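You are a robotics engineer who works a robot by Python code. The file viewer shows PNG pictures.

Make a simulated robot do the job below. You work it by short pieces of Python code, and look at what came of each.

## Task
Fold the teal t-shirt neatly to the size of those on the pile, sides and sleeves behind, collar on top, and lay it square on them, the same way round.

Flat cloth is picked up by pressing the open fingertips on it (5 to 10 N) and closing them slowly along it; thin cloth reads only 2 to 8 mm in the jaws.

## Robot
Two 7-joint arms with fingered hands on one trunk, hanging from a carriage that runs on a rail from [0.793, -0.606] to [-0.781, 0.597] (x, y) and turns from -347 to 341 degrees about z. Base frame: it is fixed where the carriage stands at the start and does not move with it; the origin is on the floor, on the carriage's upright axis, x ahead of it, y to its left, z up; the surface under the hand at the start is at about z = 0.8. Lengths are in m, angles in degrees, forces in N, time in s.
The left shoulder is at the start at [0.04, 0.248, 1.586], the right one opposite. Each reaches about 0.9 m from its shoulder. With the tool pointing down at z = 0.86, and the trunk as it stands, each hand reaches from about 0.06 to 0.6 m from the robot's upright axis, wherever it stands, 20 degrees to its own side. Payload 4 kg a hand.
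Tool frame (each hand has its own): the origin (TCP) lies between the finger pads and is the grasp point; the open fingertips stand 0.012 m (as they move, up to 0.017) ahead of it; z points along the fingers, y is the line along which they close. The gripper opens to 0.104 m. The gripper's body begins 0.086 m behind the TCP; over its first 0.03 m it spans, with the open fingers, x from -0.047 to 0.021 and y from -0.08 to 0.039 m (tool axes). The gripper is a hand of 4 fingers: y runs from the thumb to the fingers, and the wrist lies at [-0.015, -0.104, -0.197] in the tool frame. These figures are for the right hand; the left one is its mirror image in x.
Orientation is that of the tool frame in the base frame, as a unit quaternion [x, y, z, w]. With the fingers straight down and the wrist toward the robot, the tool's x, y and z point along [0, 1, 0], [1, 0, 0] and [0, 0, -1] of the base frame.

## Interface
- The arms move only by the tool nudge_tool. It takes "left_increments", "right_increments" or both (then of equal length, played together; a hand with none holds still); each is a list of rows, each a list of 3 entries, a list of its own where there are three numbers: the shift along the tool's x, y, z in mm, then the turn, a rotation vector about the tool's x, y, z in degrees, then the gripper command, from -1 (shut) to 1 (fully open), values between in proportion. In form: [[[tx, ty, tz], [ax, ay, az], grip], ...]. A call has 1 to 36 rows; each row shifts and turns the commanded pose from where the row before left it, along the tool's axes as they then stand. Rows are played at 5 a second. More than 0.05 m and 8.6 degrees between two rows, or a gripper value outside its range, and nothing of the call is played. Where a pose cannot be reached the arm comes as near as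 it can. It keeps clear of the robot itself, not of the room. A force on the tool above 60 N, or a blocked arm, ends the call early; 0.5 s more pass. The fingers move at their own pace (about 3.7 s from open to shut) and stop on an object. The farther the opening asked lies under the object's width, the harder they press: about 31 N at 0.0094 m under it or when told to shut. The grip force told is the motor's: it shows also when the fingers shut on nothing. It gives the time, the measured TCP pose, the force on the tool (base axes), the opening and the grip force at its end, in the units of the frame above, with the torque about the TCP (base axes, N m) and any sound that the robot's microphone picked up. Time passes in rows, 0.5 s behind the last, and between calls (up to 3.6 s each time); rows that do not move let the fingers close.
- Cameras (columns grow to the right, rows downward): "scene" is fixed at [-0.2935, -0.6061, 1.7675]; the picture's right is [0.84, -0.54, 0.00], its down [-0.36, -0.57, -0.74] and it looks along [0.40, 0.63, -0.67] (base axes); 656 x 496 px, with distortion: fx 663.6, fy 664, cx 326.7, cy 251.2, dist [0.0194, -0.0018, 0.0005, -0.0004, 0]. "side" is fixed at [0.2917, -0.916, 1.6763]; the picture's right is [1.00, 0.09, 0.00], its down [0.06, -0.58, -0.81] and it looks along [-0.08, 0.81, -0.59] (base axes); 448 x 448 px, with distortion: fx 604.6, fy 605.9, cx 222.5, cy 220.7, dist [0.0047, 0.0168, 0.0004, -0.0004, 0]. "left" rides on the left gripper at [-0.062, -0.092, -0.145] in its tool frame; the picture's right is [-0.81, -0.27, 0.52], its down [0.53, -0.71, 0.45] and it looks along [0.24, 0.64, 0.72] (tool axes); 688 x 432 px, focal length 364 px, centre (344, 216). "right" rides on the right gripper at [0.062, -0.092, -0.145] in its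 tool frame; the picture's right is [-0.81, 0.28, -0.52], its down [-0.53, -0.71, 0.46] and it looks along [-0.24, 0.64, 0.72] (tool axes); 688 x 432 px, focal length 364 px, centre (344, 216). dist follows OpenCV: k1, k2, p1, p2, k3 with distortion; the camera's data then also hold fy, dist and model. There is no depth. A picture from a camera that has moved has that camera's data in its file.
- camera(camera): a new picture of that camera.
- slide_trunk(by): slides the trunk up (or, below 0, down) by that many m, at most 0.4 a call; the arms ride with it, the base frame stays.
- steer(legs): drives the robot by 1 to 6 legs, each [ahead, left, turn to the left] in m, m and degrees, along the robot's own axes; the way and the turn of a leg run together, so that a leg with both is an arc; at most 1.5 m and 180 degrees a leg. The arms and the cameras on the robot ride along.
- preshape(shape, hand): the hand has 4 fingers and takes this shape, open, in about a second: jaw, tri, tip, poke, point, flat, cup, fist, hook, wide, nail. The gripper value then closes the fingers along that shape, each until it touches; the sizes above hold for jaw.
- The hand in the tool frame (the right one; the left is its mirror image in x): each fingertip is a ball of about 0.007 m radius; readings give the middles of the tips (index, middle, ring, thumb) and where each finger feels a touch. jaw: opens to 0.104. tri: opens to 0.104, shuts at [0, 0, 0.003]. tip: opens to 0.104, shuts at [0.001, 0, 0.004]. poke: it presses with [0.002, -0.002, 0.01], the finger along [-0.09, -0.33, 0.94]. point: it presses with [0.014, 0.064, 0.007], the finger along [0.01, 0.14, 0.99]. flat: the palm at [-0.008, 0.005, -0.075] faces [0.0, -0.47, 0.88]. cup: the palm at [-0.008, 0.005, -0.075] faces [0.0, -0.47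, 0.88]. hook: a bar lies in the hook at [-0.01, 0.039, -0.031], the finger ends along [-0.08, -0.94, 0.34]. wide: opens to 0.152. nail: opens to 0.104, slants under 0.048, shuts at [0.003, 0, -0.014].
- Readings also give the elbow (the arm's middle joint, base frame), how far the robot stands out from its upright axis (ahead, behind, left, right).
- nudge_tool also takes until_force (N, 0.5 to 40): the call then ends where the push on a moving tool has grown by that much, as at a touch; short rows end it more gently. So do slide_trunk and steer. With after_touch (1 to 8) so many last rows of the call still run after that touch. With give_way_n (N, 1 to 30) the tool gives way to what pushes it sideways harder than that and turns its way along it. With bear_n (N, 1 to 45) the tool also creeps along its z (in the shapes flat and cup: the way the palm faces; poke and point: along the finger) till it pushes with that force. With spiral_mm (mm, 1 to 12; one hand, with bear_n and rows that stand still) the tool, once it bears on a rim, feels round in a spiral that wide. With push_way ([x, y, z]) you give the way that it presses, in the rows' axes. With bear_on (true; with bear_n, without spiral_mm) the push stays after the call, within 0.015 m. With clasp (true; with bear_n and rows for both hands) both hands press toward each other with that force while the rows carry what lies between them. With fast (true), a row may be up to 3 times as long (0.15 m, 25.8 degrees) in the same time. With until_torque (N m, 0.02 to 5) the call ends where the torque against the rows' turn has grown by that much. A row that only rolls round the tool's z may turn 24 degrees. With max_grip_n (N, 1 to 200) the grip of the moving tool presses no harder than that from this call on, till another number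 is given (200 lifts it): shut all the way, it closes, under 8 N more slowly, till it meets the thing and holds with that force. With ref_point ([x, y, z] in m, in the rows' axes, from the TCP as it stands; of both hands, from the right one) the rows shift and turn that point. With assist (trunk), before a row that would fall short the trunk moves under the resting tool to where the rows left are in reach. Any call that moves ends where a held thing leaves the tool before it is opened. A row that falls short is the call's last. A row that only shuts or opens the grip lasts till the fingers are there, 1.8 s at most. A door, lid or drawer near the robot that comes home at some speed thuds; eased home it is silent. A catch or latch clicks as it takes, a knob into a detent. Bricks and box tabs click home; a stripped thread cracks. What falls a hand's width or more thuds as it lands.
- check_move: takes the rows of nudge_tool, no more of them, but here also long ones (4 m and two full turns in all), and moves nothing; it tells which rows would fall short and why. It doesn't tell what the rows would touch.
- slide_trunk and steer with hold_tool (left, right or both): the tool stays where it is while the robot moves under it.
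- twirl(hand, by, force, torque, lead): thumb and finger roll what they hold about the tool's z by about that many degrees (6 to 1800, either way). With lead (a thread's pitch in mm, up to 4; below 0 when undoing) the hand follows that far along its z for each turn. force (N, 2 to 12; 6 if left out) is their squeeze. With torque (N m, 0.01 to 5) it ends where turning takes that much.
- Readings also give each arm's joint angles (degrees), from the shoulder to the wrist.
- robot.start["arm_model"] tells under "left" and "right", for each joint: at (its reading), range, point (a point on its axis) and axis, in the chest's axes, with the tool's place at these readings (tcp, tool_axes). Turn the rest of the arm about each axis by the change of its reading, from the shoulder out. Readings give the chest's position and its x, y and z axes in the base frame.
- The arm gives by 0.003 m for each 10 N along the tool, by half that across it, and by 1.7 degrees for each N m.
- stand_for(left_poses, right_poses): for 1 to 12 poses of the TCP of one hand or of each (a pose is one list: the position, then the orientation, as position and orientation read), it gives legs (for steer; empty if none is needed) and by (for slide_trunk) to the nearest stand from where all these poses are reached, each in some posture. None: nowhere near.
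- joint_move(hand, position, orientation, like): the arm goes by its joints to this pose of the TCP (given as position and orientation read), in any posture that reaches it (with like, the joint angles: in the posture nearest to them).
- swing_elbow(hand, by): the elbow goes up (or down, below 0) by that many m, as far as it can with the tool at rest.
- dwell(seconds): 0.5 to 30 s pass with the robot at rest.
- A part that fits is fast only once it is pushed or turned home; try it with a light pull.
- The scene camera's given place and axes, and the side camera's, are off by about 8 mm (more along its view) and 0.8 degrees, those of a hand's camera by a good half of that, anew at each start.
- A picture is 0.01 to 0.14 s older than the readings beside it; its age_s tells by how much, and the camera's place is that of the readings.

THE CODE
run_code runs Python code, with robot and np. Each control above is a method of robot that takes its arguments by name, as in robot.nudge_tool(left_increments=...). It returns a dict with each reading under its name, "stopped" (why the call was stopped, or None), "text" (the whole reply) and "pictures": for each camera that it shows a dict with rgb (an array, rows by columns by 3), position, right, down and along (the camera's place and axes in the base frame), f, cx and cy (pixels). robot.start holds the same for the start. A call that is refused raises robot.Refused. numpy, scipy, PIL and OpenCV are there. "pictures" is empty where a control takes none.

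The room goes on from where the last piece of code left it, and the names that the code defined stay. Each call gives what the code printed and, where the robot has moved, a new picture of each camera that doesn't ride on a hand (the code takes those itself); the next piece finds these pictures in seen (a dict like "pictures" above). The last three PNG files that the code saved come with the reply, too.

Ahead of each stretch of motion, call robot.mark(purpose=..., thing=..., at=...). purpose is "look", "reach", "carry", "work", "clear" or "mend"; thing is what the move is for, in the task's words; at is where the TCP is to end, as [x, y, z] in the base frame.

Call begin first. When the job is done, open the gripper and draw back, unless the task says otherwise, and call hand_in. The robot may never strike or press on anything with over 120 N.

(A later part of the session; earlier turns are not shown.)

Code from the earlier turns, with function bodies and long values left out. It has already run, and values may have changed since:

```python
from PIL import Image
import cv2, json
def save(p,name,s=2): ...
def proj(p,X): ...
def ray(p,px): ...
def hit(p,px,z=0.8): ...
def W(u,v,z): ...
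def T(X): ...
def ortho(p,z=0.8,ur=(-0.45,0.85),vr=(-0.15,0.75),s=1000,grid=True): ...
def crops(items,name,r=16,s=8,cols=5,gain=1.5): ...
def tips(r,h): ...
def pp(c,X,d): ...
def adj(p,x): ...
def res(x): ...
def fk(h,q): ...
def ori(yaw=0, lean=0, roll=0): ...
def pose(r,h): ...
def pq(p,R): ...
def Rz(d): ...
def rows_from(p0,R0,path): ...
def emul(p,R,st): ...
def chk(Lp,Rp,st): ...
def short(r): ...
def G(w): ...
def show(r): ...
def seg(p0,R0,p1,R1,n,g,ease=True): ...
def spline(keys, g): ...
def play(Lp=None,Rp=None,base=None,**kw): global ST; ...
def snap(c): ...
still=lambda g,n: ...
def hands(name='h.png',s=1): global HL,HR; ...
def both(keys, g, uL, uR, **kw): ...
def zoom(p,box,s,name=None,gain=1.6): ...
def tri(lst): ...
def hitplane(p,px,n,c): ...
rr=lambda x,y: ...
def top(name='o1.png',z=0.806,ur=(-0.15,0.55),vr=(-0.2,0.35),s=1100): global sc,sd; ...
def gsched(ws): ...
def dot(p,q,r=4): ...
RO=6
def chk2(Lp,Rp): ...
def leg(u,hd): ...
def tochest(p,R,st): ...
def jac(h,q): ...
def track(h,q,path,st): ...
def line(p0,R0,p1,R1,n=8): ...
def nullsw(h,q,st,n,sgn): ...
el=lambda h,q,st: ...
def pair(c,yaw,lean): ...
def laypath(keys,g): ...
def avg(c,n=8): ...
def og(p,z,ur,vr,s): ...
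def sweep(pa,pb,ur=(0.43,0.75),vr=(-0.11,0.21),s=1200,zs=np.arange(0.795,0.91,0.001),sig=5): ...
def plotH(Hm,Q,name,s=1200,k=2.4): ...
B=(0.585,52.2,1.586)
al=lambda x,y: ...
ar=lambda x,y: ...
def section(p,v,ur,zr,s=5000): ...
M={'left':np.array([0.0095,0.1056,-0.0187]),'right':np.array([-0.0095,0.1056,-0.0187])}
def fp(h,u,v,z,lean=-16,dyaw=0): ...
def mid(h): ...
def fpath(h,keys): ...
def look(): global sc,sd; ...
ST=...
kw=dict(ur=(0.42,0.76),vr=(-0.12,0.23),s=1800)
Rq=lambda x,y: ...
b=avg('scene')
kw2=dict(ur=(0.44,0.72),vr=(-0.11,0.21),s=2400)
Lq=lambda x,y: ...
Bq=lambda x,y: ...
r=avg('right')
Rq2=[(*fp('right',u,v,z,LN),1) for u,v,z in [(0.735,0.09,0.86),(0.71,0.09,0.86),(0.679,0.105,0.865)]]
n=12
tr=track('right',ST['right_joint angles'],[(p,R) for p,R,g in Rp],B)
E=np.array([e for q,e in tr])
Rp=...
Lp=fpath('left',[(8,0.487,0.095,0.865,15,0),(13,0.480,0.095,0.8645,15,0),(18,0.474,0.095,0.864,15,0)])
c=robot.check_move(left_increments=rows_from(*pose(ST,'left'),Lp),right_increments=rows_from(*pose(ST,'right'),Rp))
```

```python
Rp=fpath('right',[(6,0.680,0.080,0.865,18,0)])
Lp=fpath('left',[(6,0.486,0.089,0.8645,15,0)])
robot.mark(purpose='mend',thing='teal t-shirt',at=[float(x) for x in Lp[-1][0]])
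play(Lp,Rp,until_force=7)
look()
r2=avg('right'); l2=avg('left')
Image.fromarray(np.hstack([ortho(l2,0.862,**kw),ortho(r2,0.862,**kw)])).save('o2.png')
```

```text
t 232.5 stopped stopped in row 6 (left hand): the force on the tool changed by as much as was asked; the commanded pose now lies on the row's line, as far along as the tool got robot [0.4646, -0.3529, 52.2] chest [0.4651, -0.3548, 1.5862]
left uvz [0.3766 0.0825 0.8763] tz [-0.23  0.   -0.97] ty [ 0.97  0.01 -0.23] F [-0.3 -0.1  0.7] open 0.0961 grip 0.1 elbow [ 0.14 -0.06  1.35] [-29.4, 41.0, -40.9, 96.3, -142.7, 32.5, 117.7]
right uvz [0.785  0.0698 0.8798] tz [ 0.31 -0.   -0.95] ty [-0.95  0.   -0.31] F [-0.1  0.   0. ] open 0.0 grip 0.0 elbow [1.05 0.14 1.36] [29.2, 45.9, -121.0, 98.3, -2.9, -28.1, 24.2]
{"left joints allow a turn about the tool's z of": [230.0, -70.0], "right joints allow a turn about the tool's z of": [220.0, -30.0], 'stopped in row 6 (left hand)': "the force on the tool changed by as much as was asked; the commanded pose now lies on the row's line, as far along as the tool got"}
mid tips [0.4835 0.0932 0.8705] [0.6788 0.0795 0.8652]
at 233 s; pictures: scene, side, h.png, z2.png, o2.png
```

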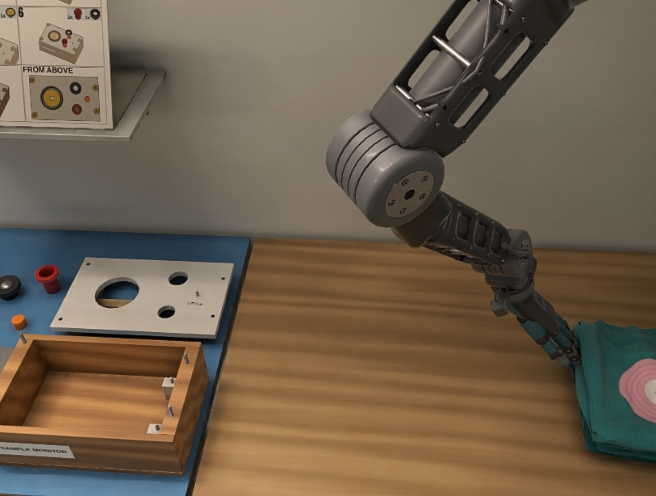

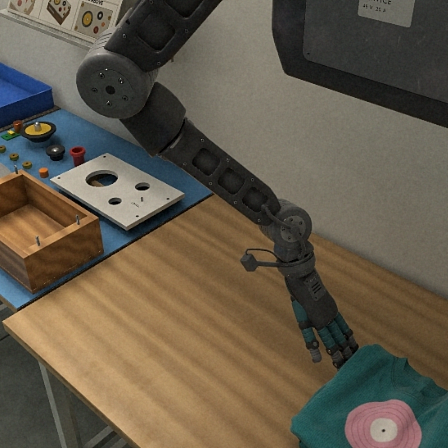

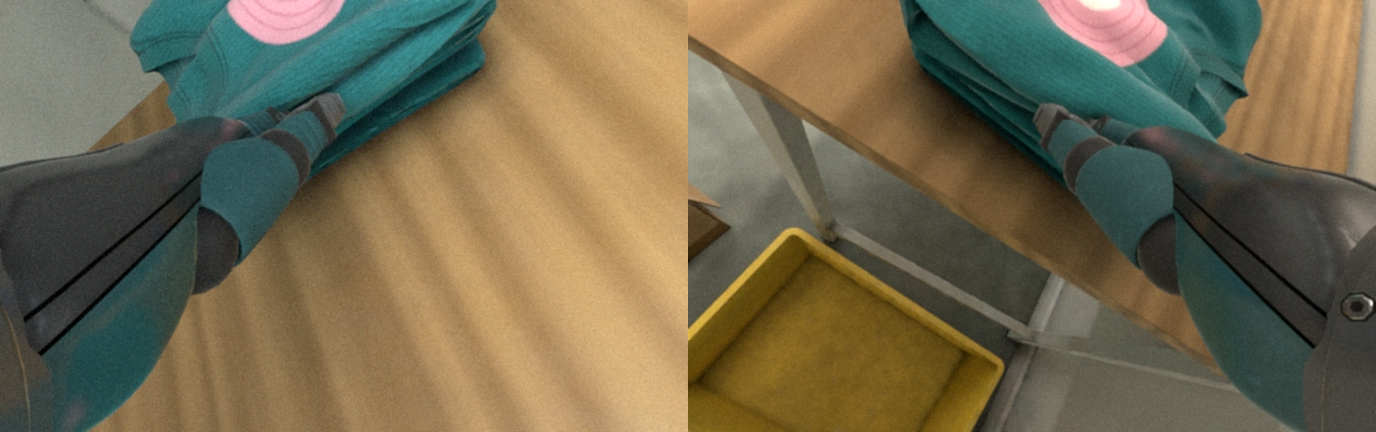

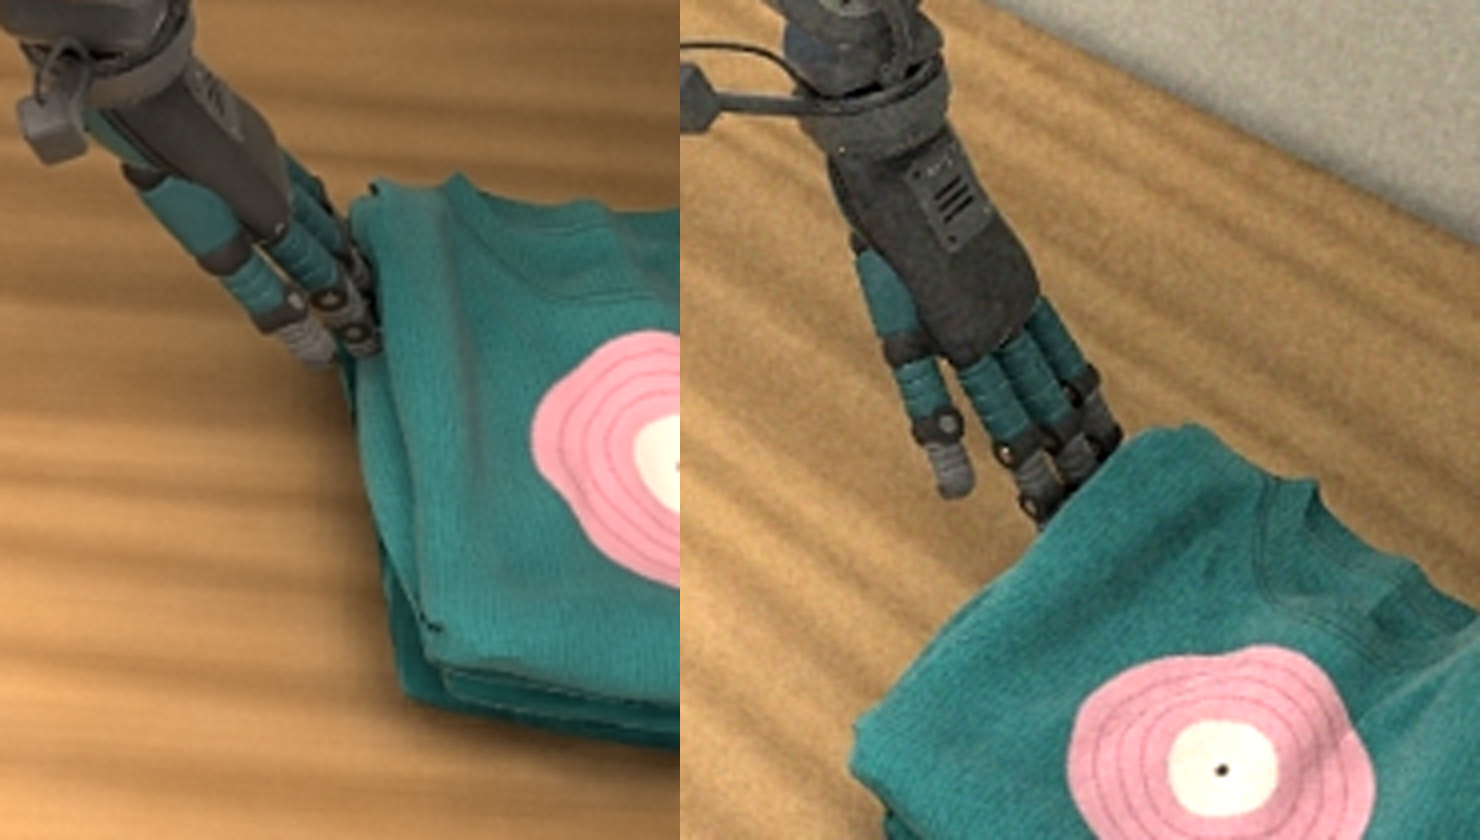

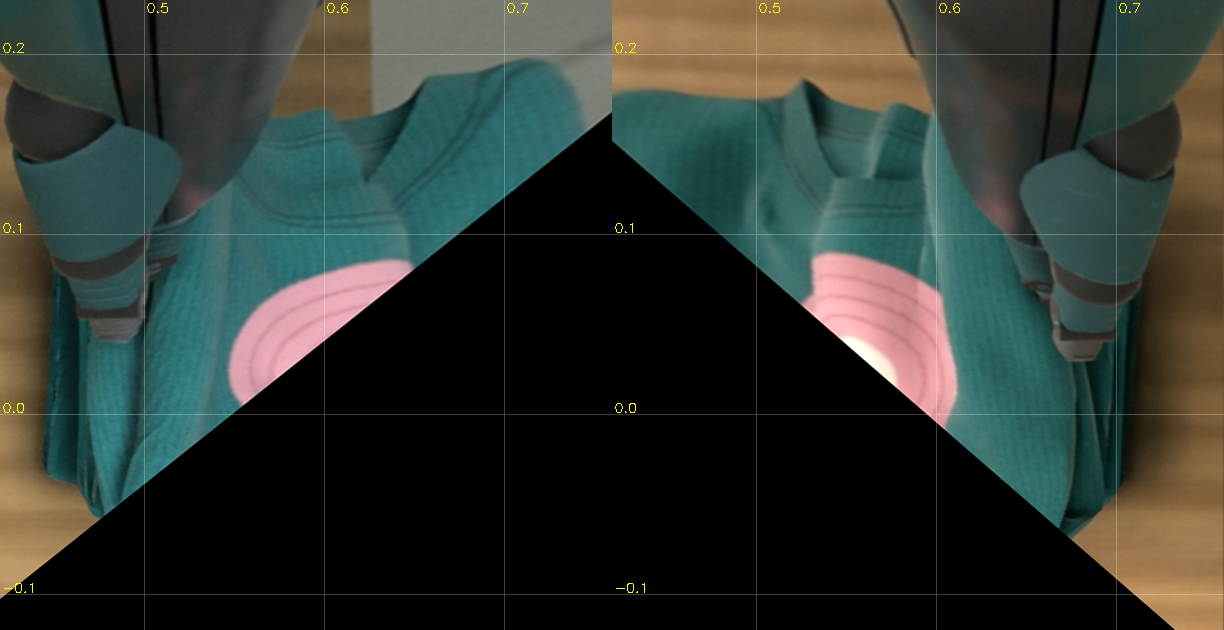

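```python
def flatkeys(h,keys,last,n): return spline([(0,*pose(ST,h))]+[(k[0],*fp(h,*k[1:])) for k in keys]+[(n,*last)],1)
Lp=flatkeys('left',[(3,0.472,0.093,0.870,13,0),(6,0.450,0.094,0.874,13,0),(11,0.430,0.105,0.935,10,12)],(W(0.38,0.08,1.01),ori(-55,0,0)),18)
Rp=flatkeys('right',[(3,0.693,0.080,0.866,18,0),(6,0.718,0.082,0.871,17,0),(11,0.735,0.10,0.94,10,-16)],(W(0.76,0.04,1.01),ori(44,3,-RO)),18)
print(np.round([np.r_[T(p+R@M['left']),T(p2+R2@M['right'])] for (p,R,g),(p2,R2,g2) in zip(Lp,Rp)],3))
c=robot.check_move(left_increments=rows_from(*pose(ST,'left'),Lp),right_increments=rows_from(*pose(ST,'right'),Rp)); print(c['text'][:300])
if 'every row is in reach' in c['text']:
    robot.mark(purpose='clear',thing='teal t-shirt',at=[float(x) for x in Rp[-1][0]])
    play(Lp,Rp)
    hands()
    r=avg('right'); l=avg('left')
    print(T(np.array(l['position'])),T(np.array(r['position'])))
    Image.fromarray(np.hstack([ortho(l,0.862,**kw2),ortho(r,0.868,**kw2)])).save('o2.png')
    Image.fromarray(np.hstack([zoom(l,(350,0,688,280),2.4,gain=1.5)[:672],zoom(r,(0,50,380,330),2.4,gain=1.5)[:672]])).save('o1.png')
```

```text
[[0.481 0.093 0.87  0.682 0.08  0.865]
 [0.477 0.093 0.87  0.687 0.08  0.866]
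 [0.472 0.093 0.87  0.693 0.08  0.866]
 [0.465 0.094 0.871 0.702 0.081 0.867]
 [0.456 0.095 0.872 0.712 0.083 0.869]
 [0.45  0.094 0.874 0.718 0.082 0.871]
 [0.445 0.096 0.881 0.721 0.085 0.879]
 [0.441 0.097 0.892 0.725 0.088 0.892]
 [0.436 0.099 0.906 0.729 0.091 0.908]
 [0.432 0.101 0.922 0.732 0.095 0.925]
 [0.43  0.105 0.935 0.735 0.1   0.94 ]
 [0.429 0.111 0.949 0.736 0.107 0.953]
 [0.43  0.117 0.962 0.735 0.112 0.965]
 [0.433 0.123 0.976 0.73  0.116 0.977]
 [0.438 0.129 0.989 0.724 0.119 0.989]
 [0.444 0.135 1.002 0.715 0.121 1.   ]
 [0.452 0.141 1.016 0.705 0.123 1.011]
 [0.461 0.148 1.029 0.694 0.124 1.022]]
every row is in reach
left fingertips at the last pose, as now bent (base frame): [[0.446, -0.183, 1.034], [0.457, -0.162, 1.03], [0.449, -0.14, 1.034], [0.406, -0.21, 1.057]]
right fingertips at the last pose, as now bent (base frame): [[0.607, -0.334, 1.03], [0.627, -0.322, 1.023], [0.651, -0.328,
t 236.8 stopped None robot [0.4645, -0.3529, 52.2] chest [0.4651, -0.3545, 1.5873]
left uvz [0.3793 0.0802 1.0101] tz [-0. -0. -1.] ty [ 0.82  0.57 -0.  ] F [-0.2  0.4 -0.1] open 0.0961 grip 0.1 elbow [ 0.12 -0.16  1.45] [-63.5, 42.4, -13.6, 121.8, -143.8, 17.6, 139.1]
right uvz [0.7595 0.0401 1.0106] tz [-0.04 -0.11 -0.99] ty [-0.69  0.72 -0.05] F [ 0.1 -0.2 -0.2] open 0.0 grip 0.0 elbow [1.12 0.01 1.44] [-9.3, 67.3, -86.9, 122.6, -48.1, -35.0, 80.9]
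{"left joints allow a turn about the tool's z of": [250.0, -10.0], "right joints allow a turn about the tool's z of": [200.0, -60.0]}
[ 0.3431 -0.0203  1.1514] [ 0.7811 -0.053   1.1689]
at 237 s; pictures: scene, side, h.png, o2.png, o1.png
```

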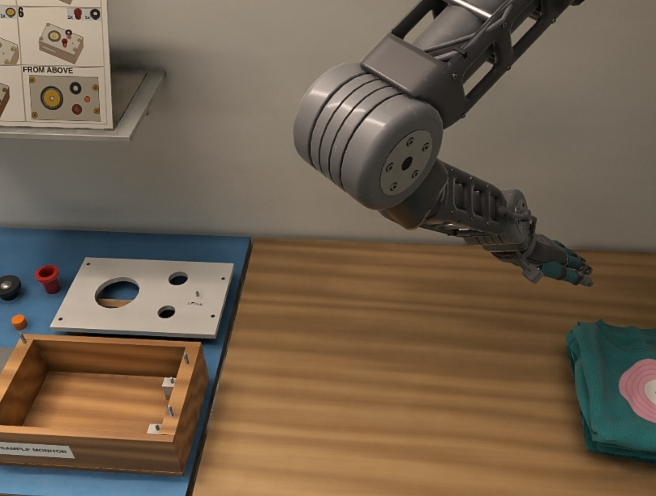

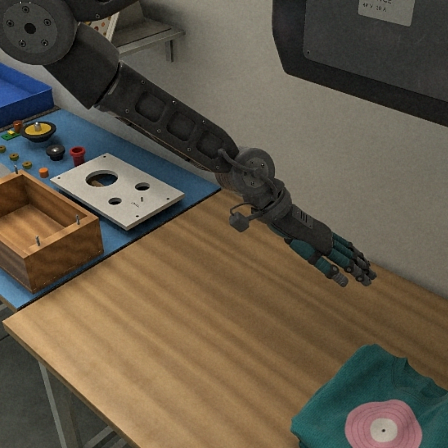

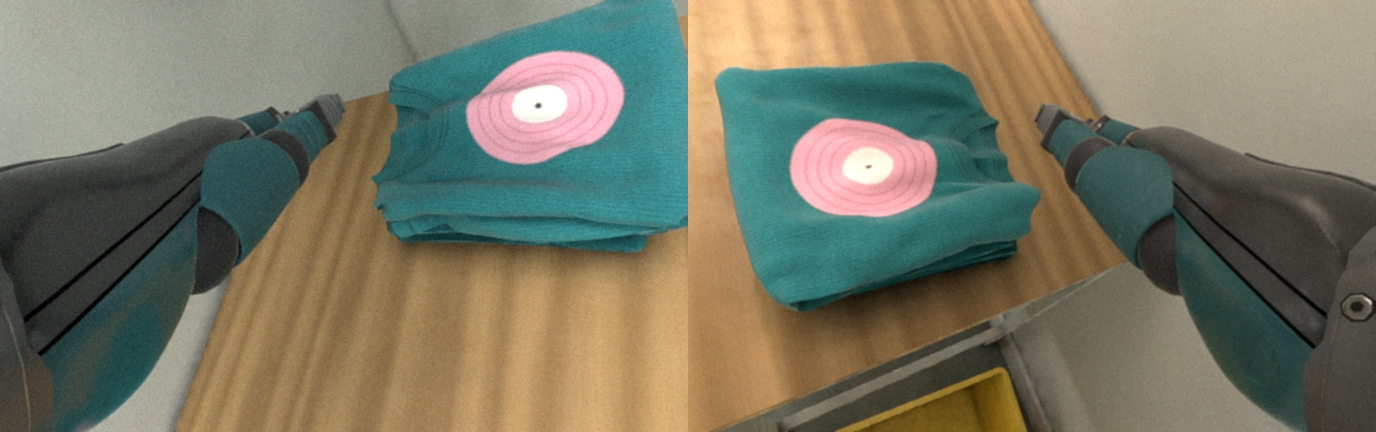

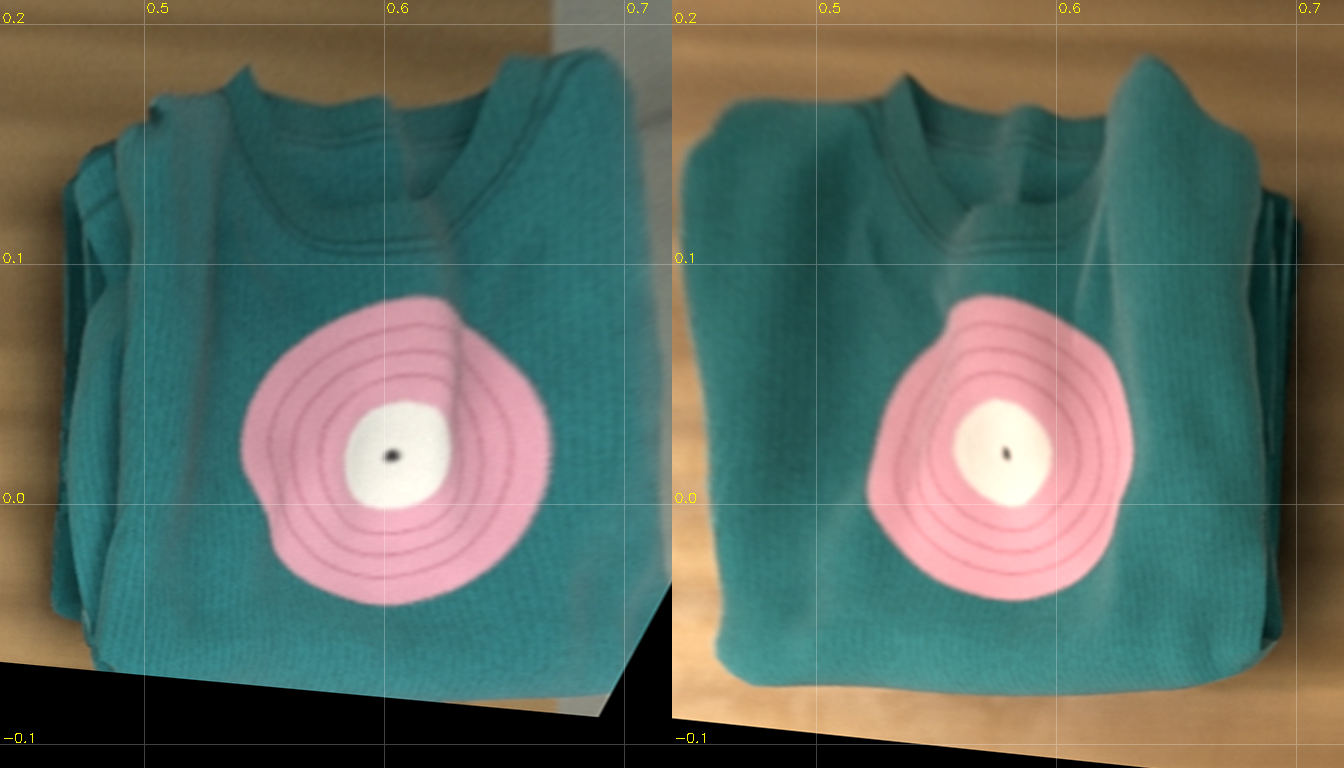

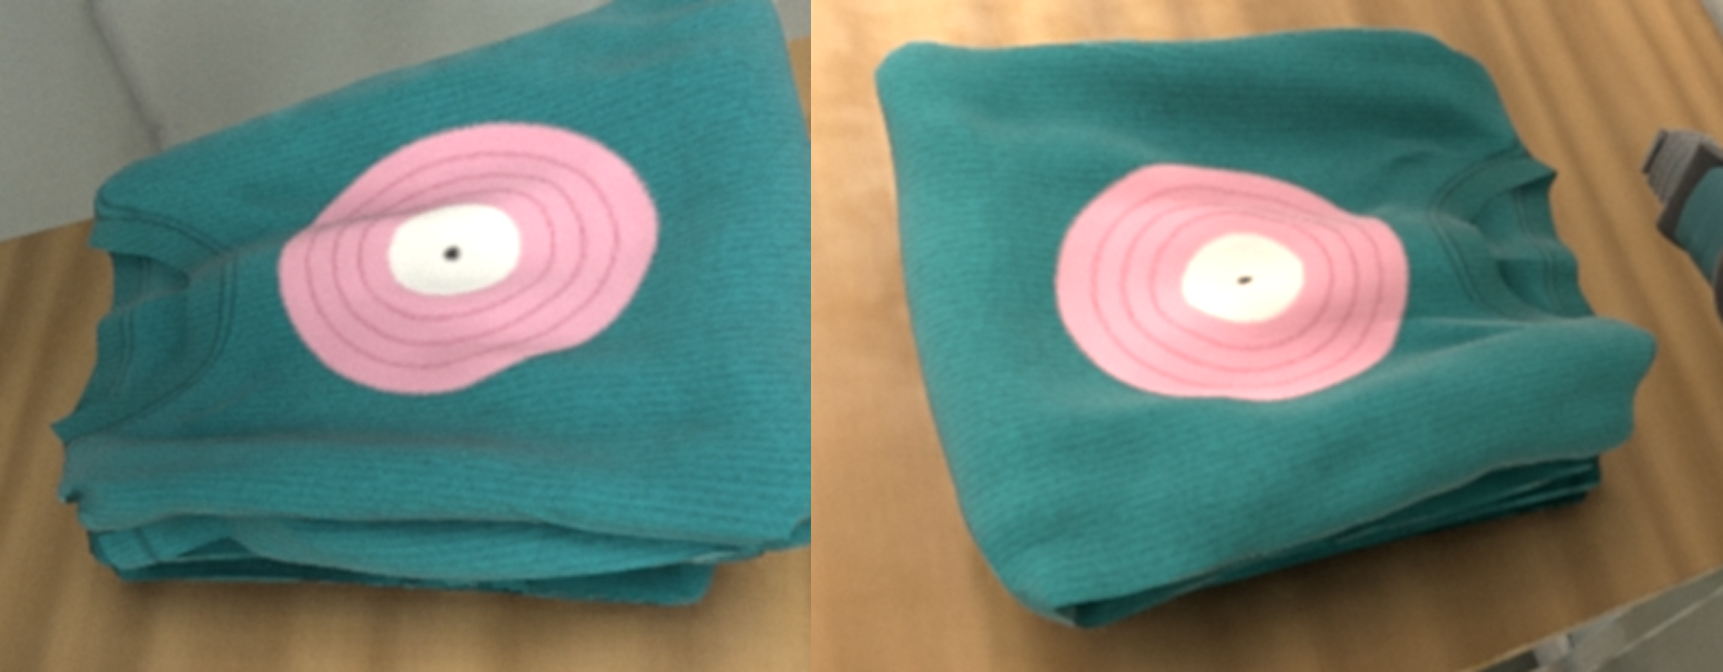

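```python
a=avg('side');b0=b;b=avg('scene')
Image.fromarray(np.hstack([zoom(b0,(546,300,656,480),5),zoom(b,(546,300,656,480),5)])).save('o3.png')
# heights of the top from texture match between the two hand cameras
g=lambda p,z:cv2.cvtColor(ortho(p,z,ur=(0.44,0.72),vr=(-0.11,0.21),s=1000,grid=False),cv2.COLOR_RGB2GRAY)
Lq=lambda x,y:np.array([350+x/2.4-0.3,y/2.4-0.3]); Rq=lambda x,y:np.array([(x-811)/2.4-0.3,50+y/2.4-0.3])
print('dot',tri([(l,Lq(452,253)),(r,Rq(1244,280))]))
print('collar tip L',tri([(l,Lq(52,427)),(r,Rq(1555,174))]))
print('back collar ruck',tri([(l,Lq(99,322)),(r,Rq(1577,265))]))
print('R shoulder peak',tri([(l,Lq(100,195)),(r,Rq(1655,345))]))
print('print top',tri([(l,Lq(280,270)),(r,Rq(1402,235))]))
# silhouettes: left tube top seen from right camera, right tube top seen from left camera
for z in (0.88,0.885,0.89,0.895,0.90):
    print(z,np.round(hit(r,Rq(1380,29),z),3),np.round(hit(r,Rq(1100,42),z),3),np.round(hit(l,Lq(200,140),z),3),np.round(hit(l,Lq(450,55),z),3))
```

```text
dot (array([0.5873, 0.0178, 0.8799]), [array([-0.3,  0. ]), array([-0.3,  0. ])])
collar tip L (array([0.5384, 0.1784, 0.867 ]), [array([-0.2, -0.1]), array([-0.2,  0.1])])
back collar ruck (array([0.5933, 0.165 , 0.8686]), [array([0.1, 0. ]), array([ 0.1, -0. ])])
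R shoulder peak (array([0.6522, 0.1671, 0.8902]), [array([-0.4, -0.1]), array([-0.4,  0.2])])
print top (array([0.5835, 0.0761, 0.892 ]), [array([-1.5, -0.2]), array([-1.4,  0.4])])
0.88 [ 0.432 -0.187  0.88 ] [ 0.371 -0.288  0.88 ] [ 0.619 -0.315  0.88 ] [ 0.562 -0.403  0.88 ]
0.885 [ 0.435 -0.192  0.885] [ 0.374 -0.292  0.885] [ 0.612 -0.313  0.885] [ 0.557 -0.4    0.885]
0.89 [ 0.438 -0.198  0.89 ] [ 0.378 -0.296  0.89 ] [ 0.606 -0.312  0.89 ] [ 0.551 -0.396  0.89 ]
0.895 [ 0.44  -0.204  0.895] [ 0.382 -0.3    0.895] [ 0.599 -0.31   0.895] [ 0.546 -0.393  0.895]
0.9 [ 0.443 -0.209  0.9  ] [ 0.386 -0.304  0.9  ] [ 0.592 -0.308  0.9  ] [ 0.54 -0.39  0.9 ]
at 237 s; pictures: o3.png
```

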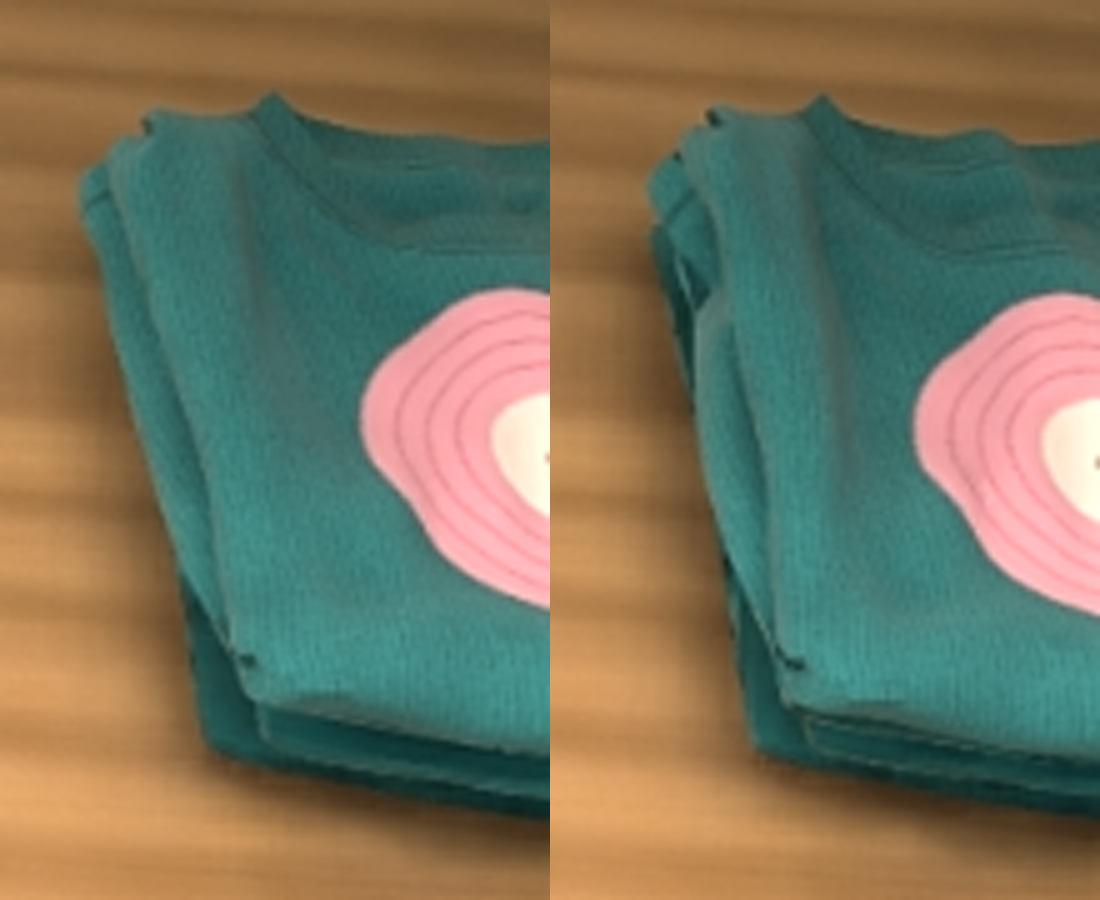

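```python
robot.mark(purpose='clear',thing='teal t-shirt',at=[float(x) for x in pose(ST,'right')[0]])
robot.preshape(shape='jaw',hand='left'); ST=robot.preshape(shape='jaw',hand='right'); show(ST)
r=avg('right'); l=avg('left'); hands()
Image.fromarray(np.hstack([ortho(l,0.868,**kw2),ortho(r,0.872,**kw2)])).save('o2.png')
s0=robot.start['pictures']; a=avg('side'); b=avg('scene')
Image.fromarray(np.clip(np.vstack([np.hstack([s0['scene']['rgb'][:448],s0['side']['rgb']]),np.hstack([b['rgb'][:448],a['rgb']])])*1.3,0,255).astype(np.uint8)).save('o3.png')
```

```text
t 238.9 stopped None robot [0.4645, -0.3529, 52.2] chest [0.465, -0.3546, 1.5873]
left uvz [0.3797 0.0796 1.0102] tz [-0. -0. -1.] ty [ 0.82  0.57 -0.  ] F [-0.   0.2  0.1] open 0.0964 grip 0.1 elbow [ 0.12 -0.16  1.45] [-63.6, 42.3, -13.6, 121.8, -143.9, 17.7, 139.0]
right uvz [0.7592 0.0405 1.0101] tz [-0.04 -0.11 -0.99] ty [-0.69  0.72 -0.05] F [ 0.2 -0.3 -0.2] open 0.1001 grip 0.0 elbow [1.12 0.01 1.43] [-9.2, 67.2, -86.9, 122.5, -47.9, -34.9, 80.6]
at 254 s; pictures: scene, side, h.png, o2.png, o3.png
```

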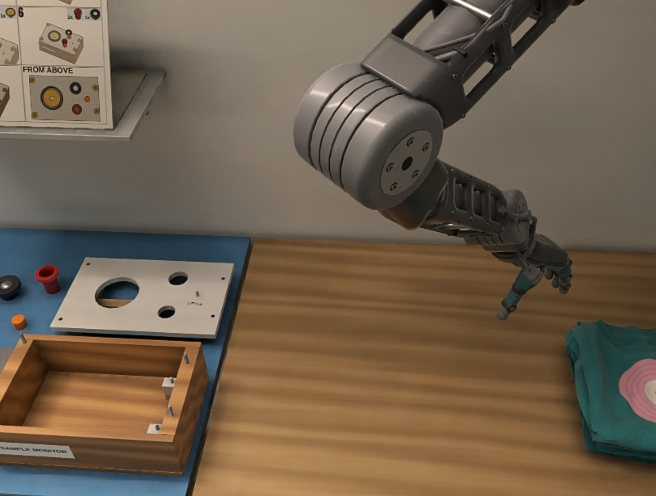

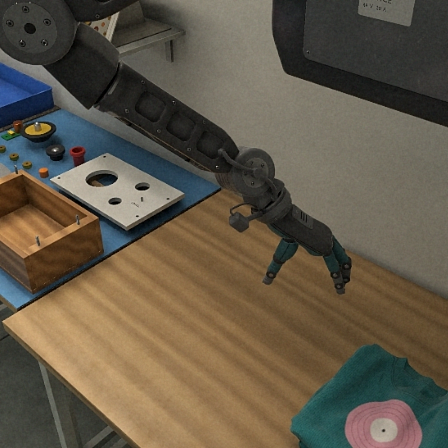

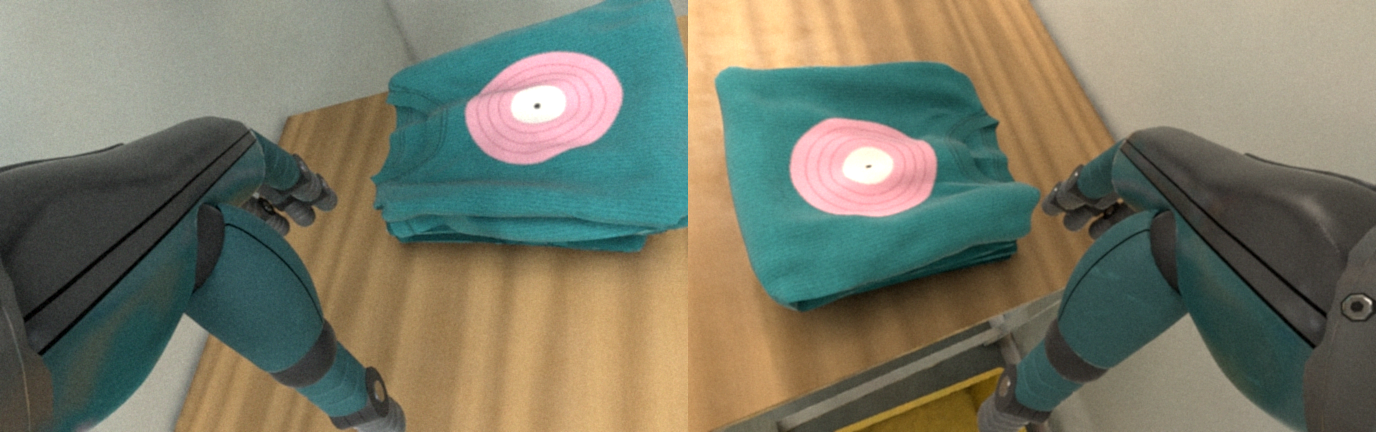

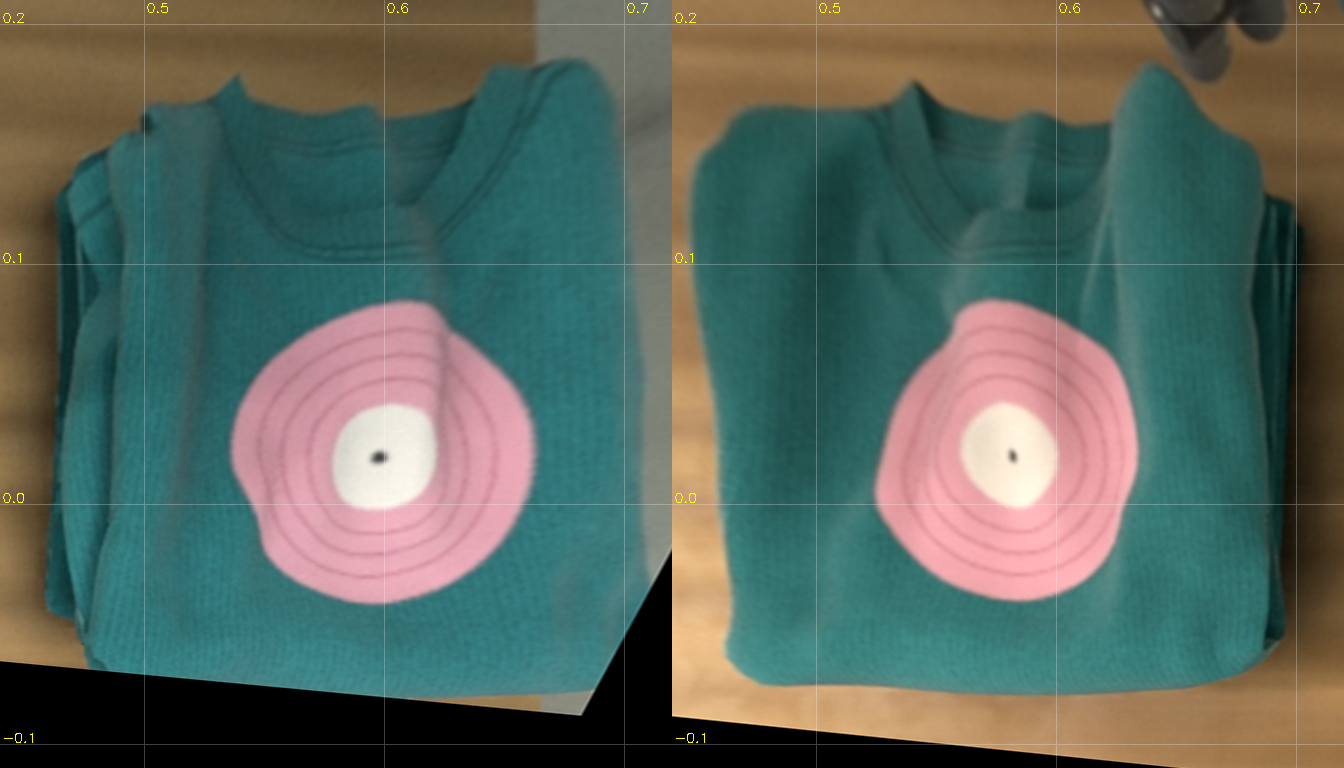

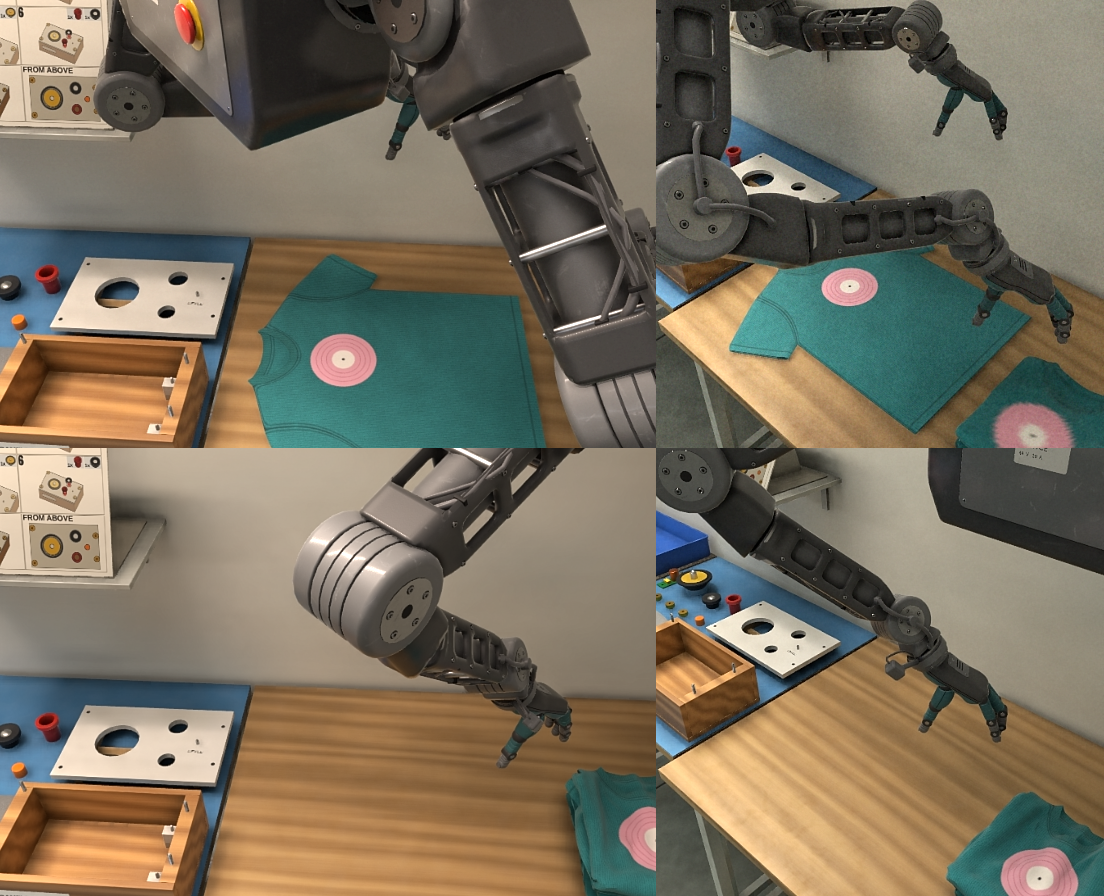

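Request:
hand_in()

```text
Handed in.
```

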